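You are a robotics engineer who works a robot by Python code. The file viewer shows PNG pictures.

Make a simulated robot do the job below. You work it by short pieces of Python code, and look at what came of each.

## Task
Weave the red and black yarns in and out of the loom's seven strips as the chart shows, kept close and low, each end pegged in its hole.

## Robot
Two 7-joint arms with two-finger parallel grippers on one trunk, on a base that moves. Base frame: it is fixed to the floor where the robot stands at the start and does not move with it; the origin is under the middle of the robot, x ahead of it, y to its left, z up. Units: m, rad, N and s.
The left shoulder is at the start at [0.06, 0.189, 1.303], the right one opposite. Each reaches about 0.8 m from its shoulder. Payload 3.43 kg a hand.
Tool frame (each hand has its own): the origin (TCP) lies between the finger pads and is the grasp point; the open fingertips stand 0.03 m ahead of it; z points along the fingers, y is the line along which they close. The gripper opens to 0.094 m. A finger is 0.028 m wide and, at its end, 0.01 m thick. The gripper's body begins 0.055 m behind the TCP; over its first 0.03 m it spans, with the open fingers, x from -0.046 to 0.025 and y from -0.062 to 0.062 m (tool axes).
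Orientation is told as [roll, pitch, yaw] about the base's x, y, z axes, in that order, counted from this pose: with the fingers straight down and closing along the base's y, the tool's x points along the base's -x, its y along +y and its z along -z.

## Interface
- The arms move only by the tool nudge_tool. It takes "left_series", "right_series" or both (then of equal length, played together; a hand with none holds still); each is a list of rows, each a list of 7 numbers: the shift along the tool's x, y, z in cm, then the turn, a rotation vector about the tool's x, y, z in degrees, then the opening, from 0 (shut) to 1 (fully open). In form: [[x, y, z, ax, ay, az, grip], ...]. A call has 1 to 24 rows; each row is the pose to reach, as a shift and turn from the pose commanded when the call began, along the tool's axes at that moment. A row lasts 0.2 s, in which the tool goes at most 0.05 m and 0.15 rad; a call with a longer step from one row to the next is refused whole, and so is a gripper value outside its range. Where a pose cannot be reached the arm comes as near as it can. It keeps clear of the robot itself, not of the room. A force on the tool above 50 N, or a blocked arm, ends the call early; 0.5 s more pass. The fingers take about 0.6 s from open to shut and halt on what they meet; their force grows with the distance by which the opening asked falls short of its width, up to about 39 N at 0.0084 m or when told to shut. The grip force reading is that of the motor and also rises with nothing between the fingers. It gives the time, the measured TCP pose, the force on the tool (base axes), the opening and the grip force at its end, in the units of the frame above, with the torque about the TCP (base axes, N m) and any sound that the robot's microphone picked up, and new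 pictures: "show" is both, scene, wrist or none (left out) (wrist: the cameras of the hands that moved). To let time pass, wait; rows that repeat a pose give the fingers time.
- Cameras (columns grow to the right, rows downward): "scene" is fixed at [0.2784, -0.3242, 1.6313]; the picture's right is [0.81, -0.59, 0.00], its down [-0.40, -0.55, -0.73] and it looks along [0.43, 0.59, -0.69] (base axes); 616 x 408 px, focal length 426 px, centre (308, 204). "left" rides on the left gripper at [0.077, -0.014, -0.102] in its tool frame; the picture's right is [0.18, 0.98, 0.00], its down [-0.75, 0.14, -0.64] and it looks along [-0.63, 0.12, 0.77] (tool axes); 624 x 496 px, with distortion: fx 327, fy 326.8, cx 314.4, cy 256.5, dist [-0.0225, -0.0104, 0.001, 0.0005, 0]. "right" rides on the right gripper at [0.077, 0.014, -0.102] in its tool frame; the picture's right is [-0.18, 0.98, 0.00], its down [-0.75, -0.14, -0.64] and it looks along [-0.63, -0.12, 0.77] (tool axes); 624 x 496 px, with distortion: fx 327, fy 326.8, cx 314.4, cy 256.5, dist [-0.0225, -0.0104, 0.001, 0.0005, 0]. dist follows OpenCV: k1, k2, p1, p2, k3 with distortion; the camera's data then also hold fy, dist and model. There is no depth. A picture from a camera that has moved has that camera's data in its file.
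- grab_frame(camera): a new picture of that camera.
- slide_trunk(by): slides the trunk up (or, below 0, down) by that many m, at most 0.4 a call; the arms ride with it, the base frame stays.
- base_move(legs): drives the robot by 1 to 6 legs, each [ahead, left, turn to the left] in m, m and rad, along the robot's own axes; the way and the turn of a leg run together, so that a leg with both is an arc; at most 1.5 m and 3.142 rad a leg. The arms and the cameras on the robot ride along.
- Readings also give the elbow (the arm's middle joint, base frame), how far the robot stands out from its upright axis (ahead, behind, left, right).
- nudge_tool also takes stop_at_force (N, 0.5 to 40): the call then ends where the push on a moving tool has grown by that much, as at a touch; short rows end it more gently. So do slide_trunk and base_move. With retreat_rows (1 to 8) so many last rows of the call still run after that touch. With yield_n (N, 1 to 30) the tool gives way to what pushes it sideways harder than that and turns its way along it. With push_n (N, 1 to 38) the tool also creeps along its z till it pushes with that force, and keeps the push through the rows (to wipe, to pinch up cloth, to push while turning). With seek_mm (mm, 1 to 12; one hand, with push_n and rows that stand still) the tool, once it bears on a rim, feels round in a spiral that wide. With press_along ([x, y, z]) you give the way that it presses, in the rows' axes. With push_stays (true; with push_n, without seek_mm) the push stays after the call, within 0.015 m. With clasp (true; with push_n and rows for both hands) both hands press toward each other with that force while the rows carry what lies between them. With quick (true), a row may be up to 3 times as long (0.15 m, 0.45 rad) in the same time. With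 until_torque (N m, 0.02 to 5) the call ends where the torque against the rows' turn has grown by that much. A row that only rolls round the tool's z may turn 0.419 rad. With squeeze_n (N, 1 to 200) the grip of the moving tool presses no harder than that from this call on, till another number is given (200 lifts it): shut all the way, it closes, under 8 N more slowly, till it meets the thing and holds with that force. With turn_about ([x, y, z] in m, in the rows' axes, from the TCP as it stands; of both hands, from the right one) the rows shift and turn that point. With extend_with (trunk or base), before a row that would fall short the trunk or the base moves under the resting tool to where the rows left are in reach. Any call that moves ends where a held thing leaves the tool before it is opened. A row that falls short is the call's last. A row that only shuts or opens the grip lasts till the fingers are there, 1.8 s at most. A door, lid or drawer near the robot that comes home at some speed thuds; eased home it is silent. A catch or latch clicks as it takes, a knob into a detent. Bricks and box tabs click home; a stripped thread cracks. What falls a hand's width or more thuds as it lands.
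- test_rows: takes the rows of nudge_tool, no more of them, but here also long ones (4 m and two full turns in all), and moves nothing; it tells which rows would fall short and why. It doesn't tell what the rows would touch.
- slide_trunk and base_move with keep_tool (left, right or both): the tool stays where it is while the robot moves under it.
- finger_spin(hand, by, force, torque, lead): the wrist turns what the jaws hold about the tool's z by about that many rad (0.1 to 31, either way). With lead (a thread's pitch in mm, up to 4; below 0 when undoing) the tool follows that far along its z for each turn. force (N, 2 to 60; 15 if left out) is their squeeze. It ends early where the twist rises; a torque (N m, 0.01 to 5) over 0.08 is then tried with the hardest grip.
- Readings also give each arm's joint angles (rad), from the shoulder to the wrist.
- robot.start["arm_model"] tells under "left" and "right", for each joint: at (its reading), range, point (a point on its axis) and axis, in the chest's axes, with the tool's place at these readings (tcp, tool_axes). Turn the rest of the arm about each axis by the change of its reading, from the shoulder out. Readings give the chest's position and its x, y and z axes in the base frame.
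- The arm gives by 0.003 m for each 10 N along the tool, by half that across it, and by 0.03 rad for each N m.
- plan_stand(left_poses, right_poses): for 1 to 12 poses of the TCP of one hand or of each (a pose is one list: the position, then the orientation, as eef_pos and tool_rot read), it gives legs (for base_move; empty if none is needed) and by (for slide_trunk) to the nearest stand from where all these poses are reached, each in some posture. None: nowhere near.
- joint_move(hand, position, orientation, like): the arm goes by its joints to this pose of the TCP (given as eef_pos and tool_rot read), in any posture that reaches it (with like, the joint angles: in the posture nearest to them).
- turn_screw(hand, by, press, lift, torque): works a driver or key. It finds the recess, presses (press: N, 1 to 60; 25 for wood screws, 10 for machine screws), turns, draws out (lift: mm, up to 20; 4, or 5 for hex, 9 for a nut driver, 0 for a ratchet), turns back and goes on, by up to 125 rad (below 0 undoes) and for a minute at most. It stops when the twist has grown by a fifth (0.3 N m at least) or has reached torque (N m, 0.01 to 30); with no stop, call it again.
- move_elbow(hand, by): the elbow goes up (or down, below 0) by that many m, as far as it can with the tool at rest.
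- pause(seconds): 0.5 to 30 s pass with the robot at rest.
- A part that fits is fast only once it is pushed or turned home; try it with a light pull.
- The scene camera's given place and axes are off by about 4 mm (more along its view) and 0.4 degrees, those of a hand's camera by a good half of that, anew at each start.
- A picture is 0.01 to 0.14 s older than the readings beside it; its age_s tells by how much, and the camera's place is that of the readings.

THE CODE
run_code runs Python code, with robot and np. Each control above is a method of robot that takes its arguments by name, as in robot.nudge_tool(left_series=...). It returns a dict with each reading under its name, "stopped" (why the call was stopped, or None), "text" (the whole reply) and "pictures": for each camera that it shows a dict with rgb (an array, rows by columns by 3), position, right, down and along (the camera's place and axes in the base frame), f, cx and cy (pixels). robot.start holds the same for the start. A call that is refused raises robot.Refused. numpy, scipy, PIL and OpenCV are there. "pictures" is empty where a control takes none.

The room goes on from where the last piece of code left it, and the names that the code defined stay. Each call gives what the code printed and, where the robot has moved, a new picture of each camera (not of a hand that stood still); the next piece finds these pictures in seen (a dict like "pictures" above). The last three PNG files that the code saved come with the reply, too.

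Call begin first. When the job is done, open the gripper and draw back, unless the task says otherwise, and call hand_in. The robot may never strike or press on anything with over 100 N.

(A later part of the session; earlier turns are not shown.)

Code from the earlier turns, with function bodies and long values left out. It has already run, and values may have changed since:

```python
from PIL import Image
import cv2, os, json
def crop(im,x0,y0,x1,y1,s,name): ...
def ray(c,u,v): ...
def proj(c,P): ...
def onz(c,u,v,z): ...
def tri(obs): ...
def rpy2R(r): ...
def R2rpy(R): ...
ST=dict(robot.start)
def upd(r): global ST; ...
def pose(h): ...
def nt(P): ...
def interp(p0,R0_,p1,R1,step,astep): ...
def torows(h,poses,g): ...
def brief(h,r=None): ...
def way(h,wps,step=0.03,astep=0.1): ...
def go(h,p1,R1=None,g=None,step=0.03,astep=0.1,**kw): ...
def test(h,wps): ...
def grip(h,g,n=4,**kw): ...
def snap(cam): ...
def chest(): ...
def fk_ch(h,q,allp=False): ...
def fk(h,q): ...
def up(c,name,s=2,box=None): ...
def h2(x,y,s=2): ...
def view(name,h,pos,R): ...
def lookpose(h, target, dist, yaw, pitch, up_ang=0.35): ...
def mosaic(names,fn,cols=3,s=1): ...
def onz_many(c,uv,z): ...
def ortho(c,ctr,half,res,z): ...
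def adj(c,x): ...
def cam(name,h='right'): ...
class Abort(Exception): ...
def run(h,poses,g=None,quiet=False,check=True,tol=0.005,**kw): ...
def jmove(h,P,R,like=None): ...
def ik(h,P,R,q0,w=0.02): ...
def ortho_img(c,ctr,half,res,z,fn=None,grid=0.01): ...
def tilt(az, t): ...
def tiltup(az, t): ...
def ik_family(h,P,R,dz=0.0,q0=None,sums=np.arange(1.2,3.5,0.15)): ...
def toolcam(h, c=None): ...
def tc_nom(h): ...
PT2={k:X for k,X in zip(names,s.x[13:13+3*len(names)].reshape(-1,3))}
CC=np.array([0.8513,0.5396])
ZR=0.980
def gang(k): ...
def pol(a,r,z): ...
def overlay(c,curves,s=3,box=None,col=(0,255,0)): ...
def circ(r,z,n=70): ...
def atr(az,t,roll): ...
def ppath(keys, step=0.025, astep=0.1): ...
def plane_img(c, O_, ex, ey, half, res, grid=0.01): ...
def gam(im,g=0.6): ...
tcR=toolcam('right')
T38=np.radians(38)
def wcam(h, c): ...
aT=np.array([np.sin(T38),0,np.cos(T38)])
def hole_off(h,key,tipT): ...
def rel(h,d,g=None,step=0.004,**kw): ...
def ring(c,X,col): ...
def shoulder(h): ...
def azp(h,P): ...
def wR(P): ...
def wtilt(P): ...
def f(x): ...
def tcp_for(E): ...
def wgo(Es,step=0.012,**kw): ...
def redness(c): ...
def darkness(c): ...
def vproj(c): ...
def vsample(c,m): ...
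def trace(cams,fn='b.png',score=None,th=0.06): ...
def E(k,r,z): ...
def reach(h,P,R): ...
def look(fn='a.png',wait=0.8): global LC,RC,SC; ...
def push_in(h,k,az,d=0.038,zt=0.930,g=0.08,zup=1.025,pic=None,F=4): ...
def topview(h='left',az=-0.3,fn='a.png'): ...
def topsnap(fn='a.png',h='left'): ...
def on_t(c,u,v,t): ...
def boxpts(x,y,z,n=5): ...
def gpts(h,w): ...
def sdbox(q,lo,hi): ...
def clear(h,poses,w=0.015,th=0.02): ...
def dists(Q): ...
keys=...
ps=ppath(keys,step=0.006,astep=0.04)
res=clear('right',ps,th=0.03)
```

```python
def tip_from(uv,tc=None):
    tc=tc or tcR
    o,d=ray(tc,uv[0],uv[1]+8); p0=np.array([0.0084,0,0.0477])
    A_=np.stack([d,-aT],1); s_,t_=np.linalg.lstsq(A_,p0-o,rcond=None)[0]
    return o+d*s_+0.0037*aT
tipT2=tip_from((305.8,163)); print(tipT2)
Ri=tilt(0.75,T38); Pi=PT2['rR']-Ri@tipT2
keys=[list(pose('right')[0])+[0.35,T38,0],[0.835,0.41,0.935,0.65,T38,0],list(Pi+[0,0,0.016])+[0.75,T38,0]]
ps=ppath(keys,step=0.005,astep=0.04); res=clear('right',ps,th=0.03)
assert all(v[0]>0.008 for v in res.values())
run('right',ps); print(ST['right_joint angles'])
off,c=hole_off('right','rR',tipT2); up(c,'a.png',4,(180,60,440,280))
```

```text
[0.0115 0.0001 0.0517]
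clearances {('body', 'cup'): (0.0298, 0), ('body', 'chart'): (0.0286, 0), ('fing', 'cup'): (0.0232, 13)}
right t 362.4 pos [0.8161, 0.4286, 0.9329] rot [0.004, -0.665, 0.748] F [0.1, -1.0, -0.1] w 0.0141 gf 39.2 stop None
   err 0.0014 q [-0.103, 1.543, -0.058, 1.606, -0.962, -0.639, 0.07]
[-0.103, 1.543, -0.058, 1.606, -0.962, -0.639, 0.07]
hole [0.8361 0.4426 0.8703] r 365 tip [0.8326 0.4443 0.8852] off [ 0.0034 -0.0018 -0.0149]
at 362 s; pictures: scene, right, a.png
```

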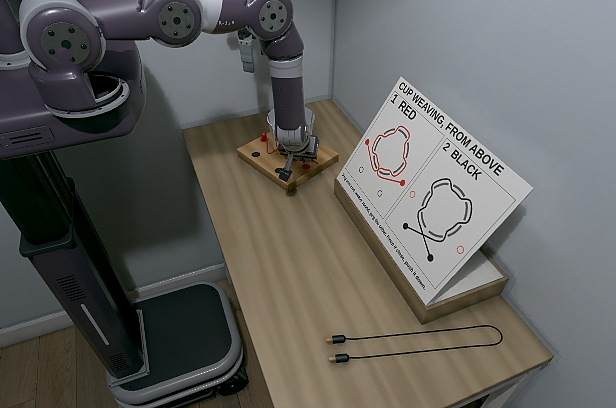

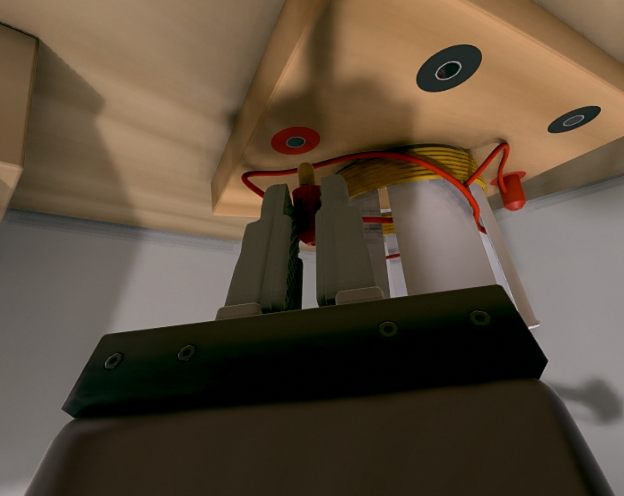

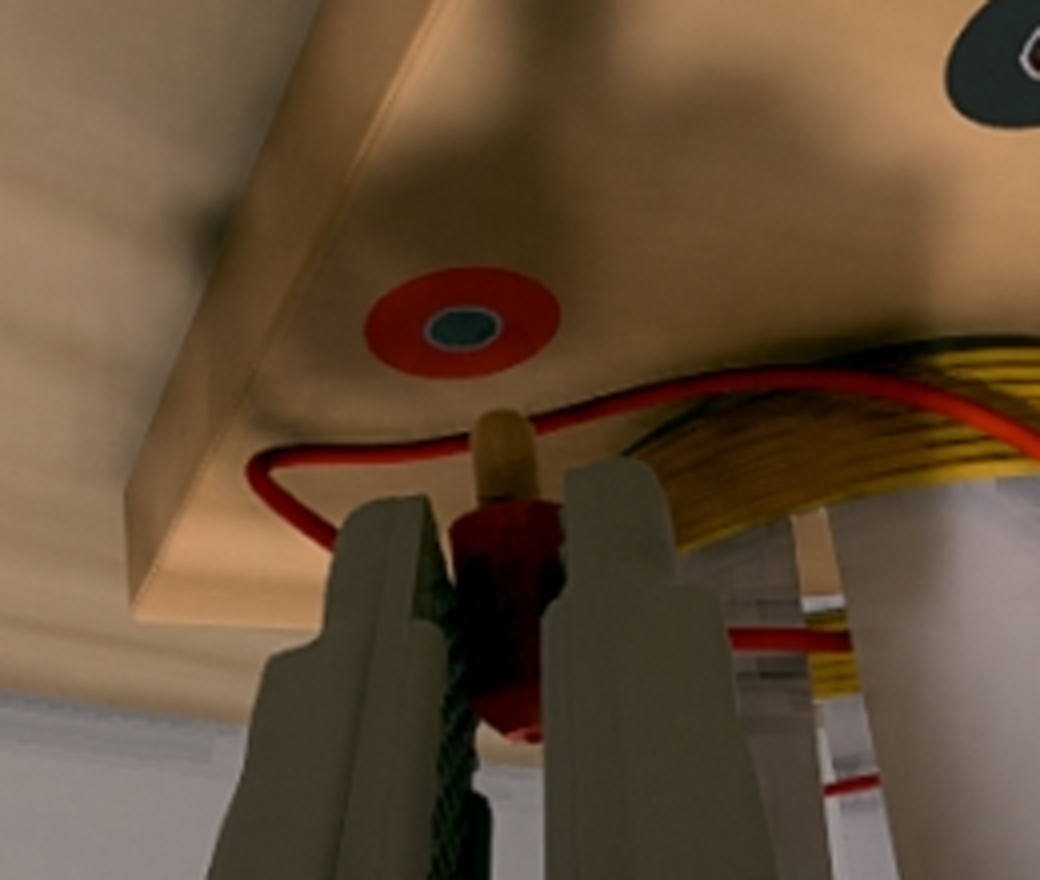

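```python
for k in ('bR','bL'):
    o=ring(c,PT2[k].copy(),'b'); print(k,None if o is None else onz(c,*o[0],0.8703)-PT2[k])
rel('right',[off[0],off[1],off[2]+0.006],step=0.003)
off,c=hole_off('right','rR',tipT2); up(c,'a.png',6,(240,100,380,240))
P,R=pose('right'); d=np.array([off[0],off[1],0])*0.7
r=run('right',way('right',[P+d,P+d+[0,0,off[2]-0.013]],step=0.0015),stop_at_force=8)
print(r['text'][-200:])
r=upd(robot.pause(seconds=0.6)); brief('right'); P,R=pose('right'); print(P+R@tipT2)
up(snap('right'),'b.png',6,(240,110,380,250))
```

```text
bR [ 0.0026 -0.0027 -0.    ]
bL [ 0.0015 -0.0016  0.    ]
right t 363.7 pos [0.82, 0.4268, 0.9226] rot [0.004, -0.665, 0.748] F [-0.2, 0.6, 0.1] w 0.0141 gf 39.0 stop None
   err 0.0015 q [-0.101, 1.58, -0.065, 1.557, -0.986, -0.628, 0.096]
hole [0.8354 0.4421 0.8703] r 329 tip [0.8365 0.4425 0.8749] off [-0.0011 -0.0005 -0.0046]
right t 366.3 pos [0.8198, 0.4283, 0.9148] rot [0.009, -0.671, 0.745] F [-0.1, 0.7, 0.9] w 0.0141 gf 39.3 stop stopped in row 10 (right hand): the force on the tool changed by as much as was asked; the commanded pose now lies on the row's line, as far along as the tool got
   err 0.0100 q [-0.101, 1.606, -0.061, 1.529, -0.988, -0.634, 0.099]
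68, -0.0001], [0.0021, -0.0005, 1.0]]
stopped in row 10 (right hand): the force on the tool changed by as much as was asked; the commanded pose now lies on the row's line, as far along as the tool got
right t 366.9 pos [0.8196, 0.4286, 0.9148] rot [-0.008, -0.667, 0.758] F [-0.2, 0.0, 2.4] w 0.0142 gf 39.3 stop None
[0.8365 0.4441 0.8671]
at 367 s; pictures: scene, right, a.png, b.png
```

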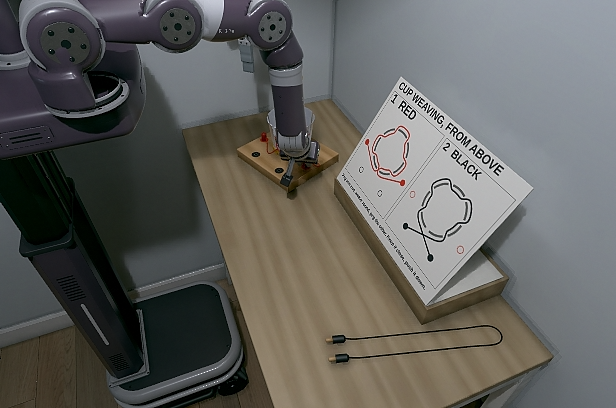

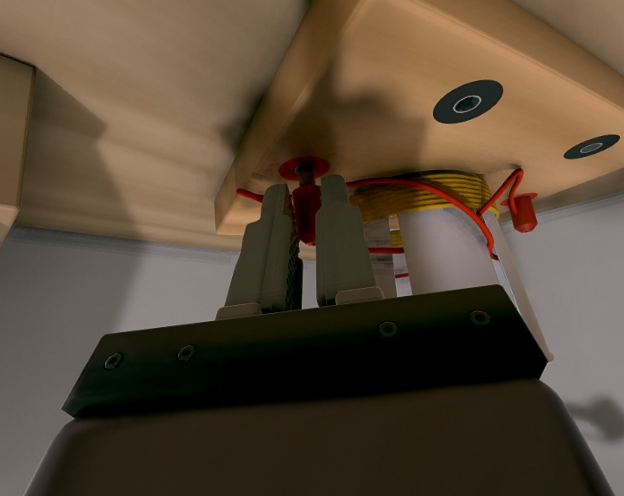

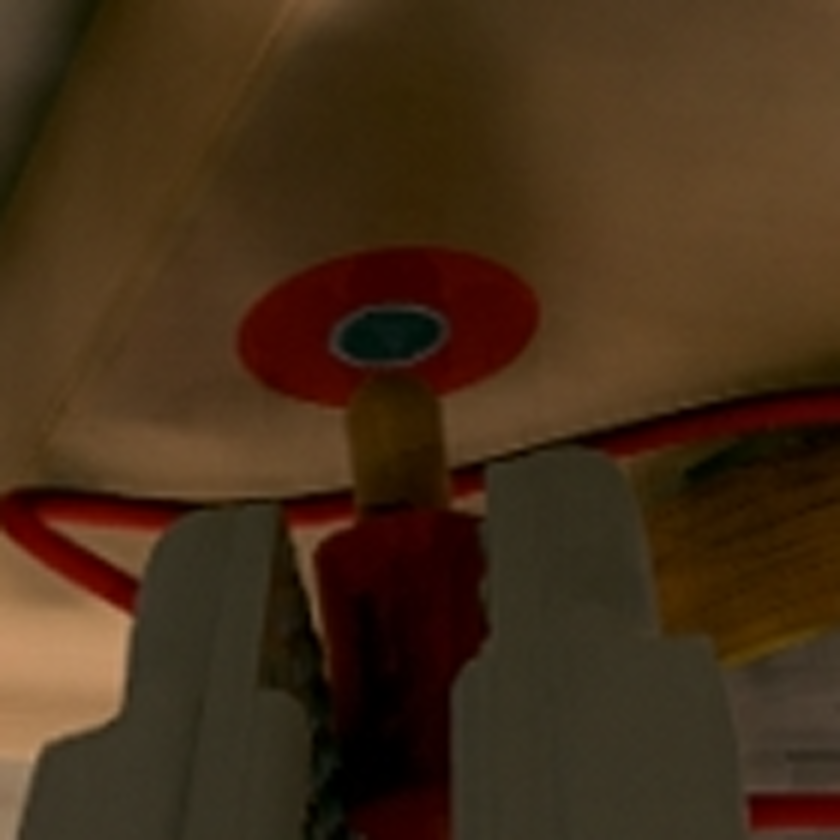

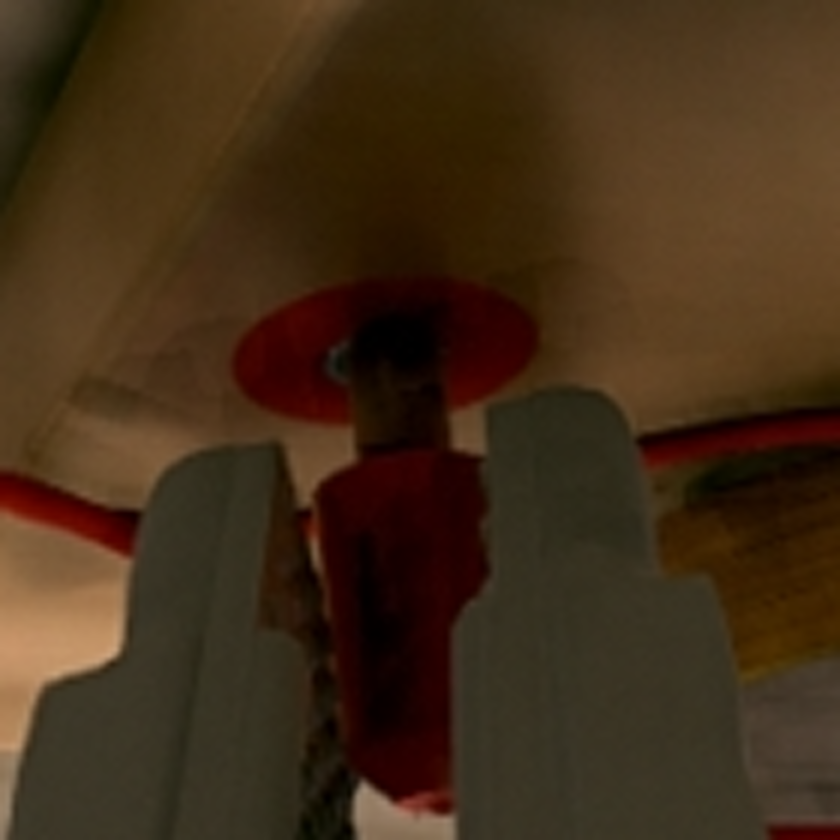

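```python
P,R=pose('right'); cw=wcam('right',snap('right'))
o,d=ray(cw,305.9,170.5); sc=o+d*((0.8703+0.0037-o[2])/d[2]); print('tip sphere',sc)
scT=R.T@(sc-P); print(scT)
o,d=ray(tcR,309.5,243.5)
b=d@(o-scT); cc_=(o-scT)@(o-scT)-0.0393**2; print(b*b-cc_)
for sg in(1,-1):
    X=o+d*(-b+sg*np.sqrt(max(b*b-cc_,0))); ax=(scT-X); print(X,np.degrees(np.arctan2(ax[0],ax[2])))
o2=ring(cw,PT2['rR']+[0.002,-0.002,0],'r'); print(onz(cw,*o2[0],0.8703))
rel('right',[0,0,0.006],step=0.002)
# side view by the left camera
Pl,Rl=lookpose('left',[0.835,0.445,0.89],0.30,-0.9,-0.45,0.3); print(Pl); clear('left',[(Pl,Rl)],w=0.094,th=0.05); print(reach('left',Pl,Rl))
```

```text
tip sphere [0.831  0.4402 0.874 ]
[0.0125 0.0009 0.0421]
0.0002942193926661063
[-0.0256 -0.0048  0.0341] 78.20976923707664
[-0.0051 -0.0007  0.007 ] 26.54404236665133
[0.8358 0.4425 0.8703]
right t 367.7 pos [0.8191, 0.4279, 0.9215] rot [-0.004, -0.661, 0.753] F [0.1, -1.1, -1.1] w 0.0141 gf 39.3 stop None
   err 0.0011 q [-0.105, 1.578, -0.054, 1.555, -0.965, -0.628, 0.075]
[0.7606 0.526  1.0318]
clearances {('fing', 'cup'): (0.0222, 0)}
every row is in reach
at 368 s; pictures: scene, right
```

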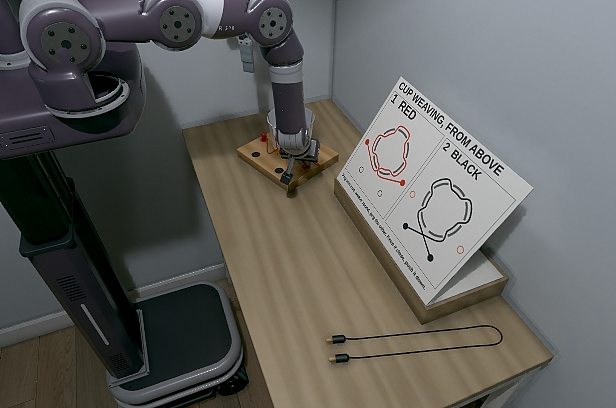

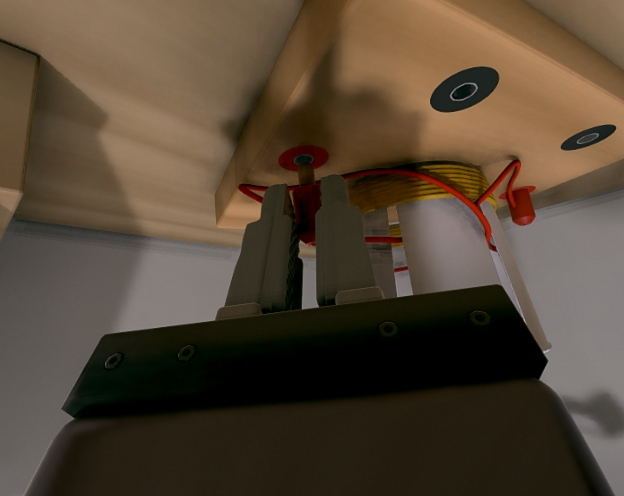

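```python
Pl,Rl=lookpose('left',[0.835,0.445,0.90],0.33,-0.85,-0.55,0.3); print(Pl)
fam=ik_family('left',Pl,Rl,0,[0,0.3,0.5,2,0,-0.3,0],np.arange(2.8,3.5,0.15))
for q,m in fam: print(q,round(m,2))
Pa=np.array([0.79,0.61,1.13]); go('left',Pa,tilt(azp('left',Pa),0.0),quiet=True)
go('left',[0.78,0.61,1.10],tilt(azp('left',[0.78,0.61]),0.55),astep=0.05); print(ST['left_joint angles'])
ps=way('left',[(Pl,Rl)],0.02,0.08); clear('left',ps,w=0.094,th=0.05); run('left',ps)
upd(robot.pause(seconds=0.5)); Pr,Rr=pose('right'); cl=wcam('left',snap('left'))
Image.fromarray(gam(plane_img(cl,Pr,Rr[:,0],Rr[:,2],0.06,0.00012))).save('a.png')
```

```text
[0.73   0.5491 1.0479]
[-0.3229 -0.1636  1.9665  0.9971 -0.6301 -0.2378  0.3861] -0.31
[-0.3229  0.0383  1.6731  1.2387 -0.3945 -0.3695  0.1398] -0.01
[-0.3229  0.2609  1.3528  1.4864 -0.2878 -0.5111  0.0222] 0.31
[-0.3229  0.5125  0.9827  1.7548 -0.2296 -0.6562 -0.0474] 0.68
[-0.3229  0.8304  0.486   2.0836 -0.1942 -0.8029 -0.0947] 0.48
left t 372.8 pos [0.7793, 0.6096, 1.0985] rot [-0.011, -0.55, -0.439] F [1.1, -1.4, -0.8] w 0.0937 gf 0.0 stop None
   err 0.0017 q [-0.183, 0.302, 1.002, 1.815, -0.017, -0.529, 0.017]
[-0.183, 0.302, 1.002, 1.815, -0.017, -0.529, 0.017]
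clearances {('fing', 'cup'): (0.0408, 5)}
left t 374.5 pos [0.7278, 0.55, 1.049] rot [0.011, -0.551, -0.853] F [0.2, -0.2, 0.7] w 0.0937 gf 0.0 stop None
   err 0.0026 q [-0.33, 0.468, 1.07, 1.696, -0.215, -0.641, -0.056]
at 375 s; pictures: scene, left, a.png
```

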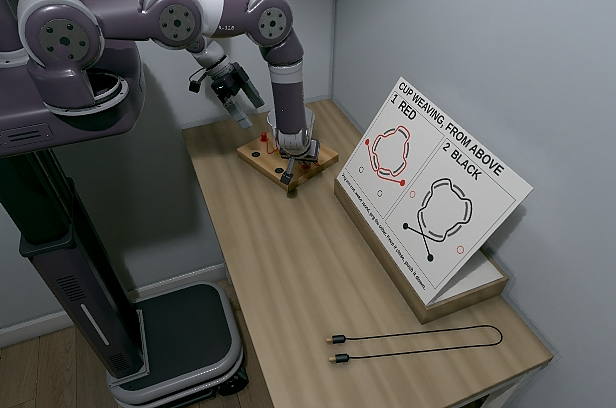

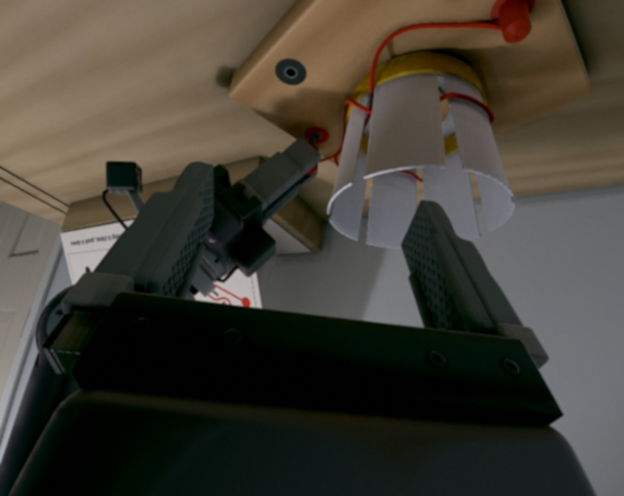

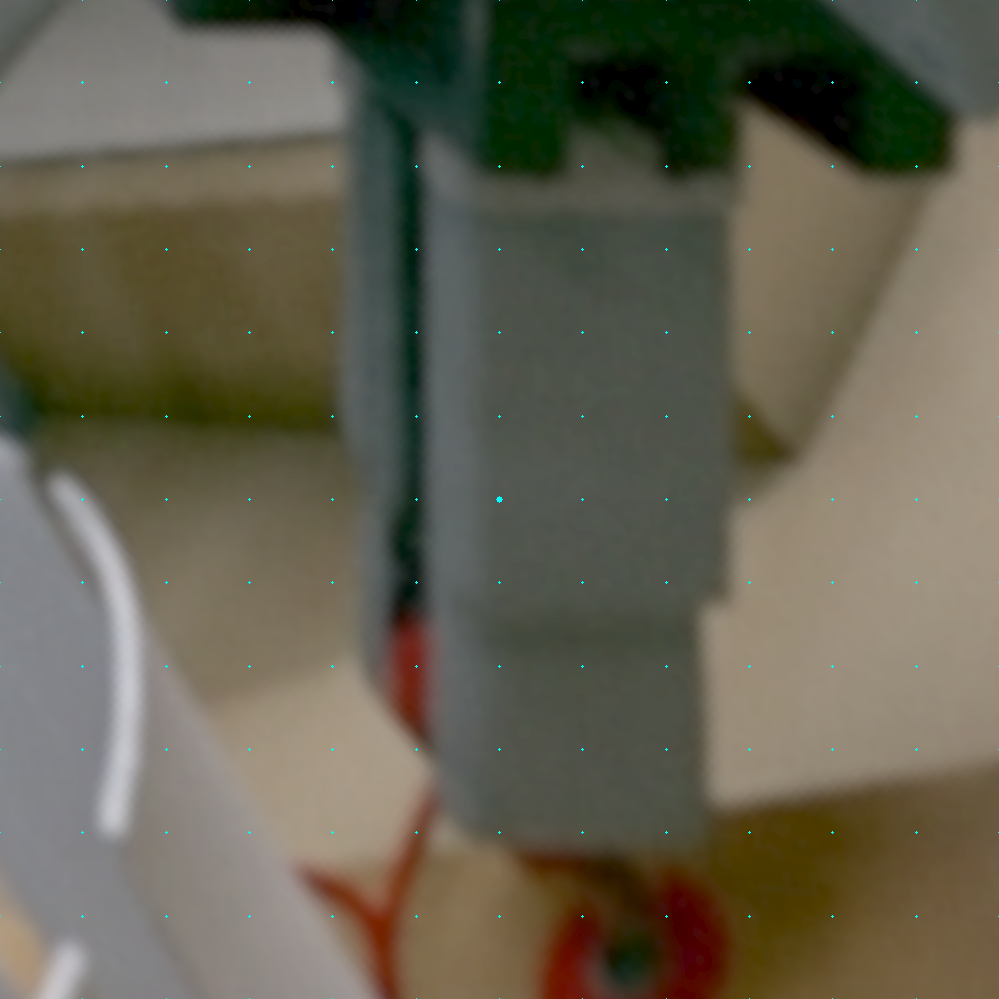

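```python
tipT2=np.array([0.0147,0.0006,0.0451])
P,R=pose('right'); tipw=P+R@tipT2; Ri=tilt(0.75,np.radians(36.5))
go('right',tipw-Ri@tipT2,Ri,quiet=True)
off,c=hole_off('right','rR',tipT2)
rel('right',[off[0],off[1],0],step=0.002)
off,c=hole_off('right','rR',tipT2); up(c,'a.png',6,(240,100,380,240))
P,R=pose('right'); d=np.array([off[0],off[1],0])*0.7
r=run('right',way('right',[P+d,P+d+[0,0,off[2]-0.011]],step=0.0013),stop_at_force=8)
print(r['text'][-200:])
r=upd(robot.pause(seconds=0.6)); brief('right'); P,R=pose('right'); print(P+R@tipT2)
up(snap('right'),'b.png',6,(240,110,380,250))
```

```text
hole [0.8362 0.4434 0.8703] r 324 tip [0.8308 0.4395 0.8766] off [ 0.0053  0.0039 -0.0063]
right t 376.8 pos [0.8253, 0.4327, 0.9204] rot [0.001, -0.636, 0.754] F [0.3, -0.4, 0.0] w 0.0141 gf 39.4 stop None
   err 0.0013 q [-0.129, 1.593, -0.07, 1.518, -0.998, -0.579, 0.14]
hole [0.833  0.4411 0.8703] r 353 tip [0.8358 0.4434 0.8754] off [-0.0028 -0.0023 -0.0051]
right t 380.1 pos [0.8241, 0.431, 0.9083] rot [0.002, -0.641, 0.753] F [-0.5, 1.2, 5.0] w 0.0144 gf 38.6 stop None
   err 0.0041 q [-0.12, 1.644, -0.068, 1.466, -1.007, -0.585, 0.143]
: [0.3468, 0.5968, -0.258]
stands out: [0.536, 0.256, 0.272, 0.262]
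chest position: [0.3498, 0.5963, 1.3854]
chest axes: [[0.9668, -0.2555, -0.0014], [0.2555, 0.9668, -0.0001], [0.0014, -0.0002, 1.0]]
right t 380.8 pos [0.8241, 0.4309, 0.9082] rot [0.002, -0.641, 0.753] F [-1.3, 1.8, 5.2] w 0.0144 gf 39.0 stop None
[0.8347 0.4418 0.8633]
at 381 s; pictures: scene, right, a.png, b.png
```

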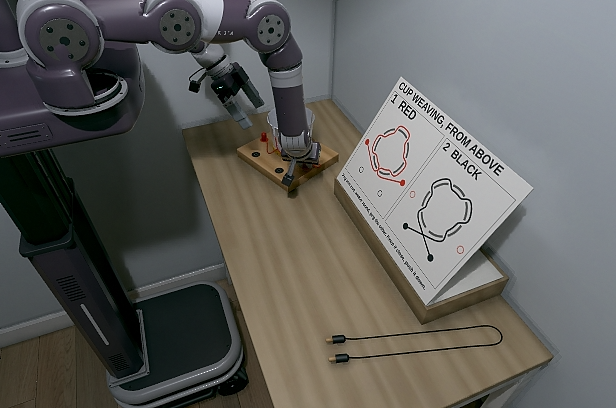

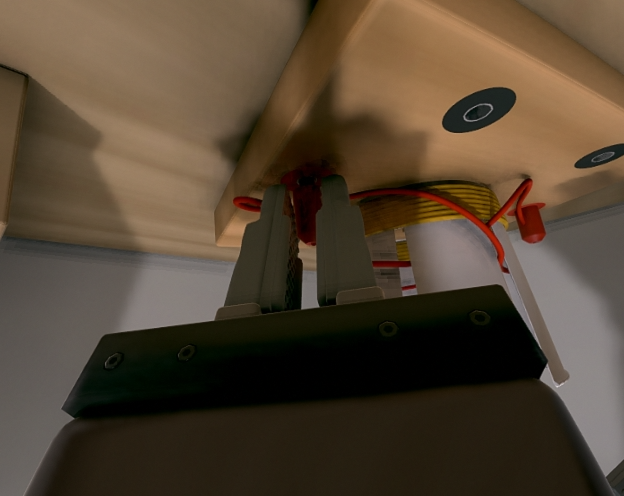

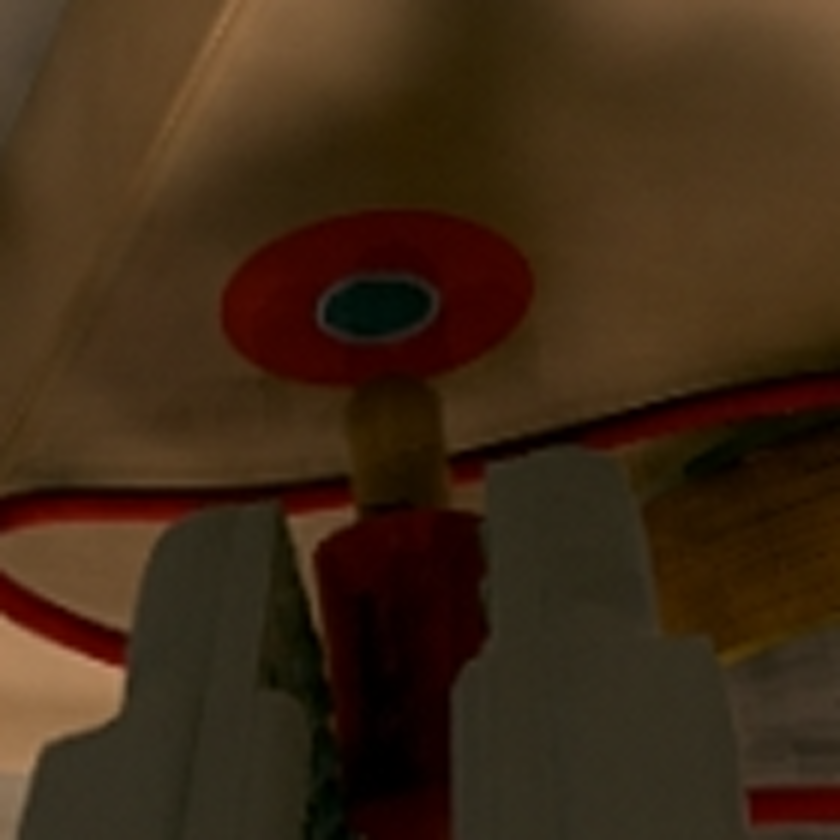

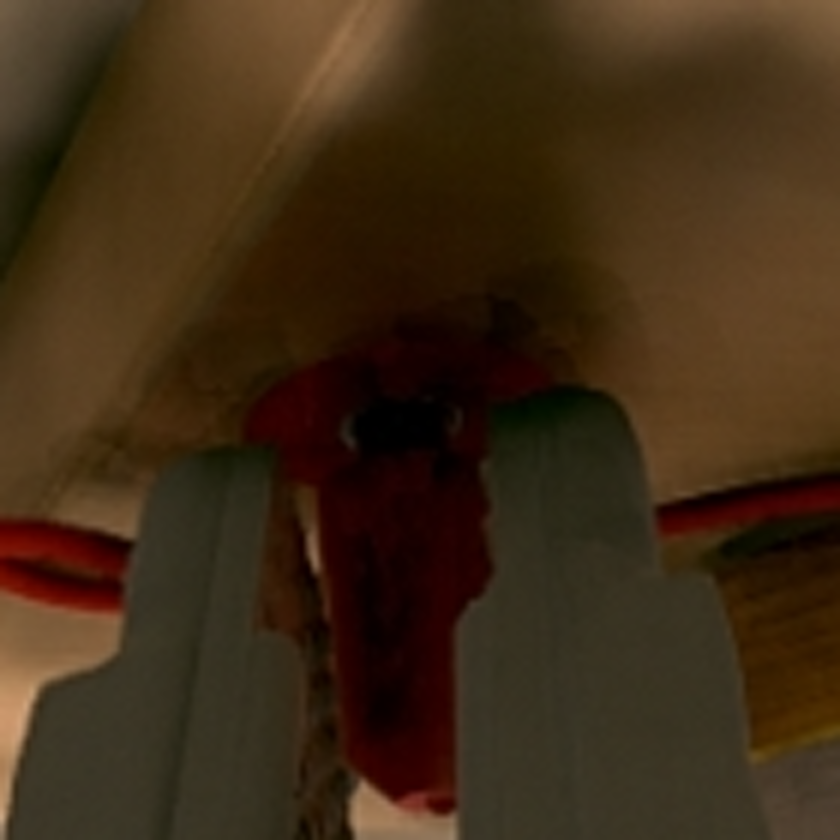

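```python
def heard(r): 
    return [l for l in r['text'].split('\n') if 'heard' in l]
r=rel('right',[0,0.0003,-0.005],step=0.001,stop_at_force=10); print(heard(r))
grip('right',0.28)
fw=np.array([np.cos(0.75),np.sin(0.75),0])
rel('right',fw*0.004+[0,0,0.010])
up(snap('right'),'a.png',6,(240,110,380,250))
grip('right',0.0,n=4)
r=rel('right',[0,0,-0.0095],step=0.001,stop_at_force=18); print(heard(r))
r=upd(robot.pause(seconds=0.5)); brief('right'); print(heard(r))
grip('right',0.30)
rel('right',-fw*0.008+[0,0,0.008])
up(snap('right'),'b.png',6,(240,110,380,250))
```

```text
right t 382.5 pos [0.8235, 0.4313, 0.904] rot [0.001, -0.642, 0.751] F [-2.2, -1.1, 6.1] w 0.0144 gf 39.3 stop None
   err 0.0010 q [-0.12, 1.656, -0.07, 1.45, -1.012, -0.581, 0.15]
[]
right t 384.2 pos [0.8238, 0.4315, 0.9039] rot [0.005, -0.639, 0.749] F [0.0, -0.6, -0.1] w 0.0266 gf 0.1 stop None
right t 385.3 pos [0.826, 0.4324, 0.9121] rot [0.005, -0.641, 0.75] F [0.1, -0.5, -0.2] w 0.0266 gf 0.1 stop None
   err 0.0027 q [-0.127, 1.632, -0.068, 1.47, -1.012, -0.578, 0.157]
right t 386.4 pos [0.8262, 0.4327, 0.9122] rot [0.005, -0.64, 0.739] F [-0.5, -0.1, 0.0] w 0.0142 gf 39.0 stop None
right t 389.2 pos [0.8274, 0.4335, 0.9091] rot [0.008, -0.645, 0.74] F [-1.6, 1.4, 3.9] w 0.0142 gf 39.2 stop stopped in row 10 (right hand): the force on the tool changed by as much as was asked; the commanded pose now lies on the row's line, as far along as the tool got
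   err 0.0066 q [-0.126, 1.639, -0.065, 1.457, -1.012, -0.581, 0.164]
['heard: snap']
right t 389.7 pos [0.8275, 0.4336, 0.9091] rot [0.008, -0.641, 0.742] F [-2.4, -1.5, 2.8] w 0.0142 gf 39.7 stop None
[]
right t 391.0 pos [0.8276, 0.434, 0.9093] rot [0.006, -0.641, 0.742] F [-0.2, 0.8, -0.2] w 0.0286 gf 0.2 stop None
right t 392.1 pos [0.8205, 0.4277, 0.9159] rot [0.006, -0.641, 0.742] F [-0.7, -0.8, 1.4] w 0.0286 gf 0.1 stop None
   err 0.0021 q [-0.113, 1.602, -0.049, 1.504, -0.991, -0.592, 0.124]
at 392 s; pictures: scene, right, a.png, b.png
```

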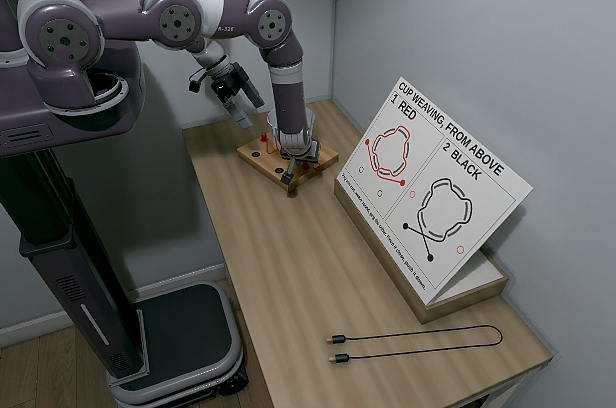

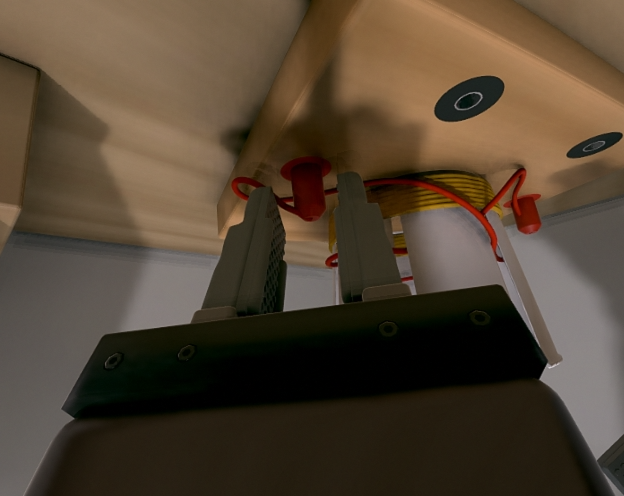

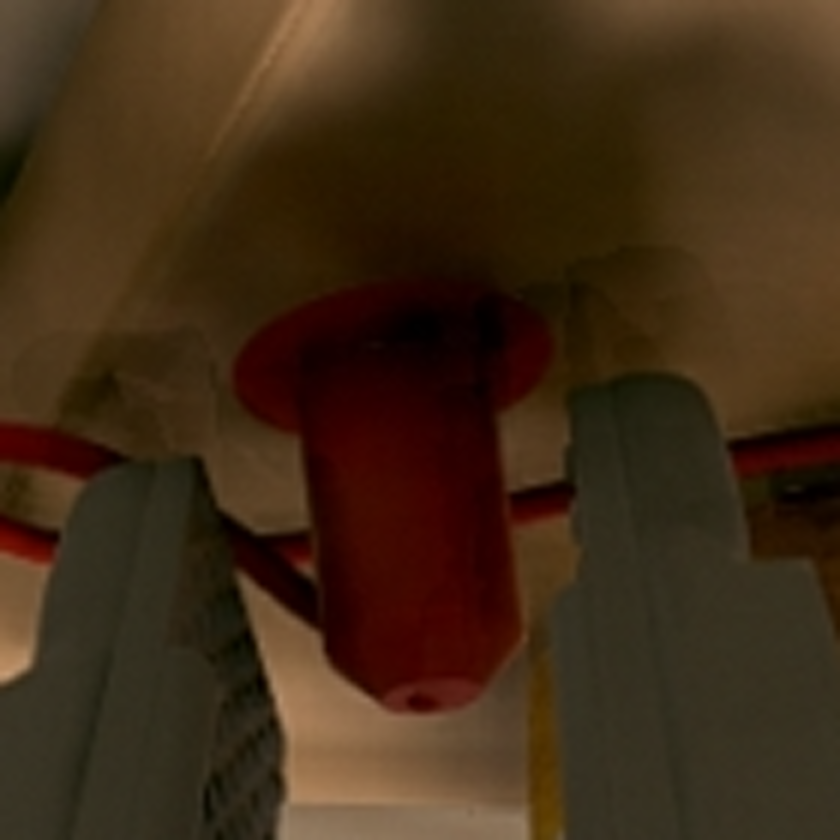

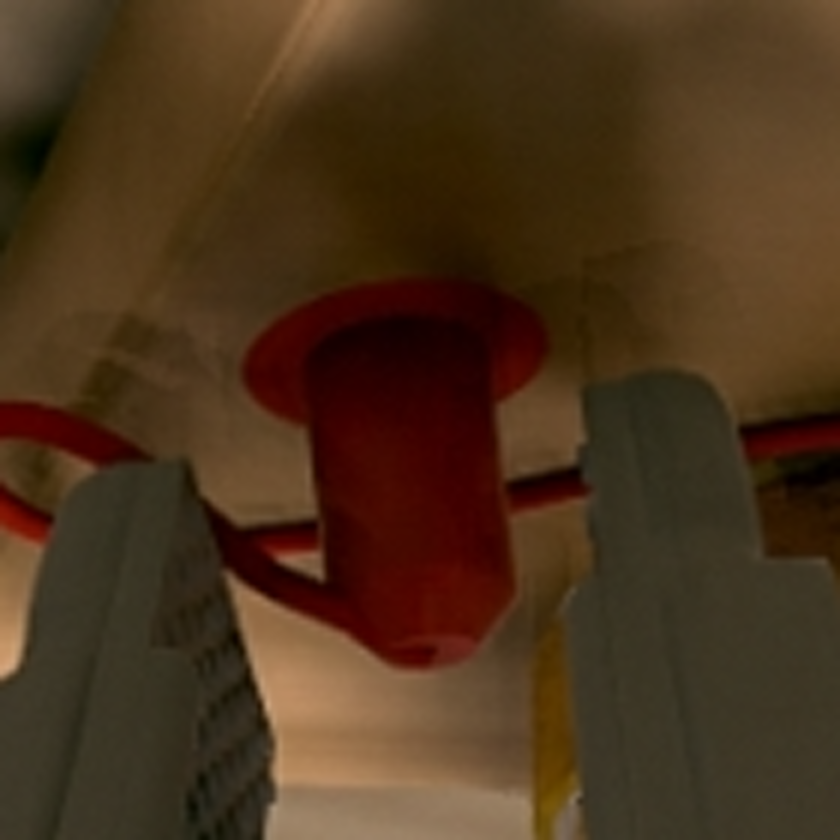

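```python
P,R=pose('right')
ps=ppath([list(P)+[0.75,0.64,0],list(P-fw*0.025+[0,0,0.04])+[0.75,0.64,0],[0.77,0.39,1.06,0.0,0.6,0]],step=0.015); clear('right',ps,w=0.03); run('right',ps)
Pa=np.array([0.76,0.68,1.16]); go('left',Pa,tilt(azp('left',Pa),0.5),quiet=True); print(ST['left_joint angles'])
Pb=np.array([0.76,0.73,1.26]); go('left',Pb,tilt(azp('left',Pb),0.0),astep=0.05); print(ST['left_joint angles'])
Pb=np.array([0.80,0.42,1.22]); go('right',Pb,tilt(azp('right',Pb),0.0),astep=0.05); print(ST['right_joint angles'])
r=upd(robot.slide_trunk(by=-0.13)); print(r['stopped'],ST['chest position'])
def topv(fn='a.png',az=0.31,P=(0.845,0.53,1.09)):
    go('right',P,tilt(az,0.0),g=1.0,quiet=True,astep=0.12)
    c=wcam('right',snap('right')); u,v=proj(c,[CC[0],CC[1],0.92])[0]; u=int(u); v=int(max(v,135))
    Image.fromarray(cv2.resize(gam(np.asarray(c['rgb'])[v-135:v+135,u-170:u+170][::-1,::-1],0.8),None,fx=3,fy=3,interpolation=cv2.INTER_CUBIC)).save(fn); return c
c=topv(); up(snap('scene'),'b.png',8,(230,90,350,200))
```

```text
clearances {}
right t 394.9 pos [0.7728, 0.3912, 1.058] rot [-0.006, -0.602, 0.002] F [0.0, 0.1, 0.1] w 0.0286 gf 0.0 stop None
   err 0.0036 q [-0.236, 1.025, 0.126, 2.114, -0.012, -0.726, -0.01]
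[-0.009, 0.049, 0.92, 2.073, 0.0, -0.403, 0.002]
left t 400.0 pos [0.757, 0.73, 1.2625] rot [0.001, -0.003, -0.109] F [-0.2, 0.2, -0.2] w 0.0937 gf 0.1 stop None
   err 0.0039 q [0.147, 0.183, 0.283, 2.128, 0.002, 0.545, 0.0]
[0.147, 0.183, 0.283, 2.128, 0.002, 0.545, 0.0]
right t 403.2 pos [0.7993, 0.4209, 1.2205] rot [0.0, 0.002, 0.049] F [0.0, 0.1, 0.0] w 0.0286 gf 0.2 stop None
   err 0.0012 q [-0.309, 0.791, -0.117, 1.773, 0.0, 0.695, 0.002]
[-0.309, 0.791, -0.117, 1.773, 0.0, 0.695, 0.002]
None [0.3494, 0.5972, 1.2705]
at 407 s; pictures: scene, right, left, a.png, b.png
```

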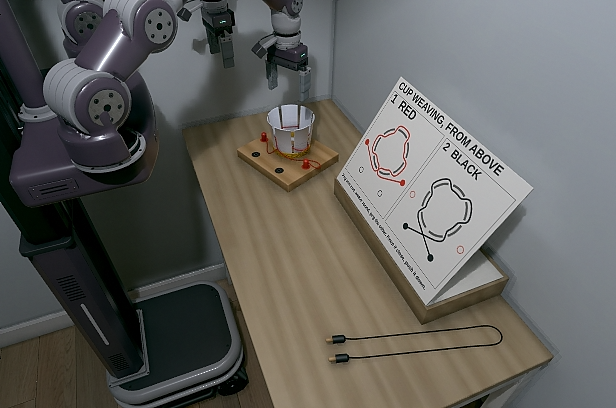

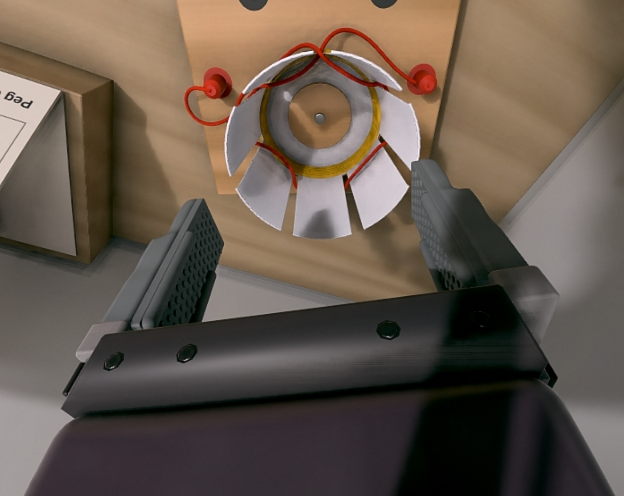

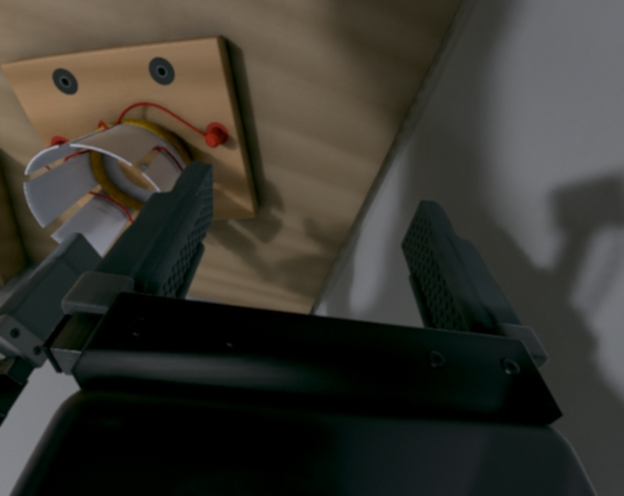

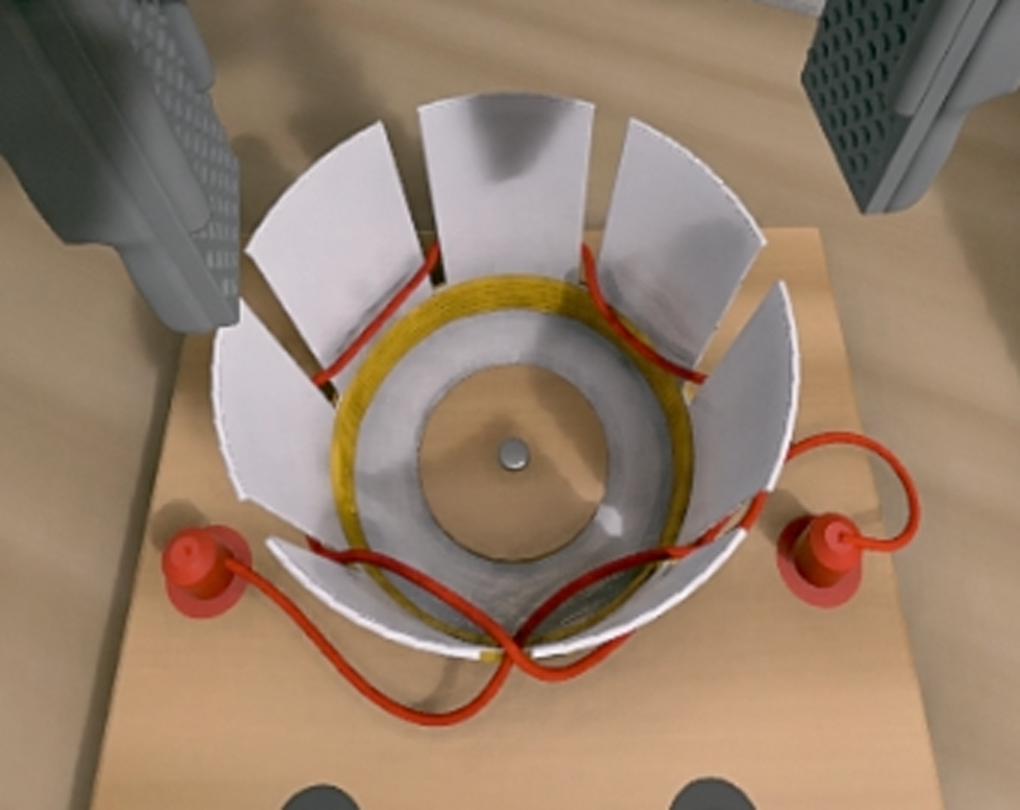

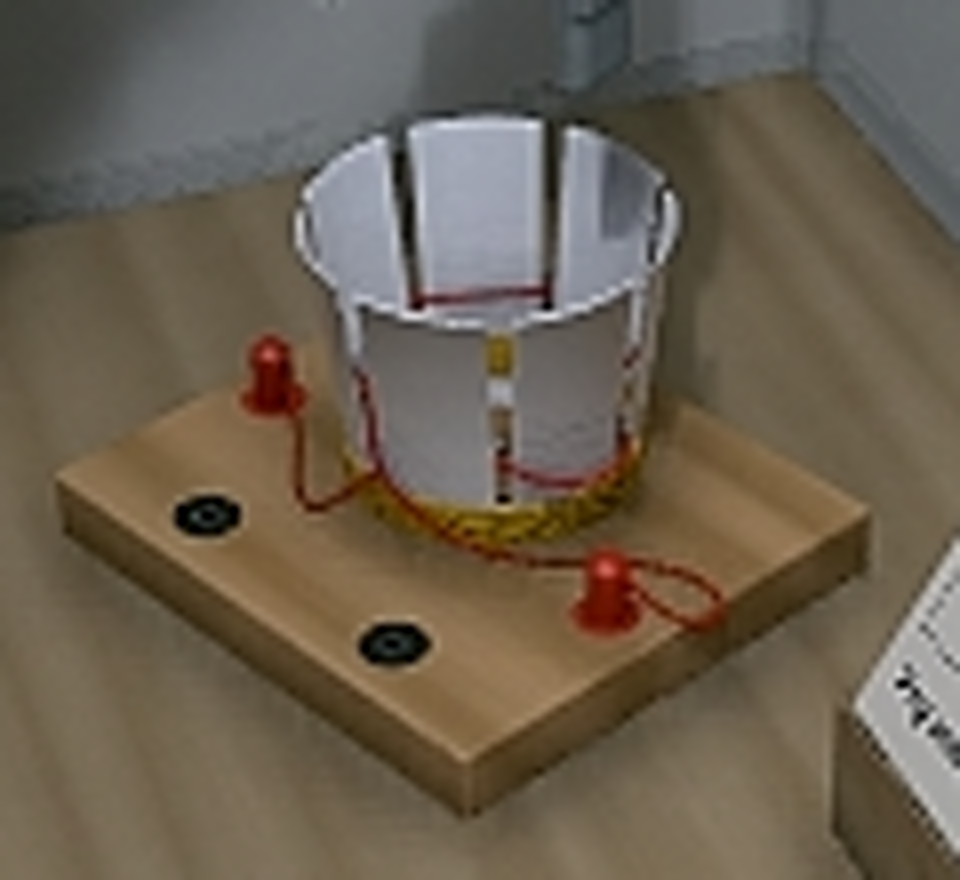

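```python
SL=0.1235
def rw(z): return 0.0667-(0.98-z)*SL
def strad(k,zt,az,dr=-0.0008):
    a=gang(k); rad=np.array([np.cos(a),np.sin(a),0]); upv=(rad*SL+[0,0,1]); upv/=np.linalg.norm(upv)
    z=-upv; f=np.array([-np.sin(a),np.cos(a),0]); 
    if f@np.array([np.cos(az),np.sin(az),0])<0: f=-f
    x=-f; R=np.stack([x,np.cross(z,x),z],1)
    return pol(a,rw(zt)+dr,zt)+0.03*upv,R
Pa=np.array([0.74,0.40,1.12]); go('right',Pa,tilt(azp('right',Pa),0.0),quiet=True)
Pa=np.array([0.73,0.39,1.05]); go('right',Pa,tilt(azp('right',Pa),0.7),astep=0.05,quiet=True); print(ST['right_joint angles'])
Po,Ro=lookpose('right',[0.85,0.54,0.915],0.33,0.95,-0.75,0.28); print(Po); OBSR=(Po,Ro)
go('right',Po,Ro); print(ST['right_joint angles'])
P,R=strad(5,1.0,-0.3)
go('left',[0.82,0.64,1.10],tilt(-0.1,0),g=0.125,quiet=True); go('left',P,R); print(ST['left_joint angles'])
P,R=strad(5,0.986,-0.3); go('left',P,R,step=0.005)
cl=wcam('left',snap('left')); cr=wcam('right',snap('right'))
Image.fromarray(overlay(cl,[circ(0.0667,ZR,140)],3,(160,0,480,320))).save('a.png'); up(cr,'b.png',3,(160,30,480,330))
```

```text
[-0.232, 0.534, 0.342, 2.34, 0.0, -0.77, -0.002]
[0.7381 0.403  1.0247]
right t 415.5 pos [0.7403, 0.4059, 1.0241] rot [-0.008, -0.75, 0.958] F [0.9, -0.5, 0.1] w 0.0941 gf 0.0 stop None
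   err 0.0037 q [0.086, 0.777, 0.206, 2.089, -1.363, -0.733, 0.093]
[0.086, 0.777, 0.206, 2.089, -1.363, -0.733, 0.093]
left t 417.9 pos [0.8574, 0.6115, 1.0287] rot [-0.125, 0.002, -0.101] F [-0.6, -0.4, 0.9] w 0.0119 gf 0.0 stop None
   err 0.0013 q [-0.044, 0.696, 0.297, 1.611, 0.244, 0.525, -0.009]
[-0.044, 0.696, 0.297, 1.611, 0.244, 0.525, -0.009]
left t 419.0 pos [0.8593, 0.6094, 1.0166] rot [-0.125, 0.001, -0.09] F [-0.8, 0.1, -1.0] w 0.0119 gf 0.0 stop None
   err 0.0016 q [-0.049, 0.731, 0.304, 1.587, 0.253, 0.506, -0.005]
at 419 s; pictures: scene, right, left, a.png, b.png
```

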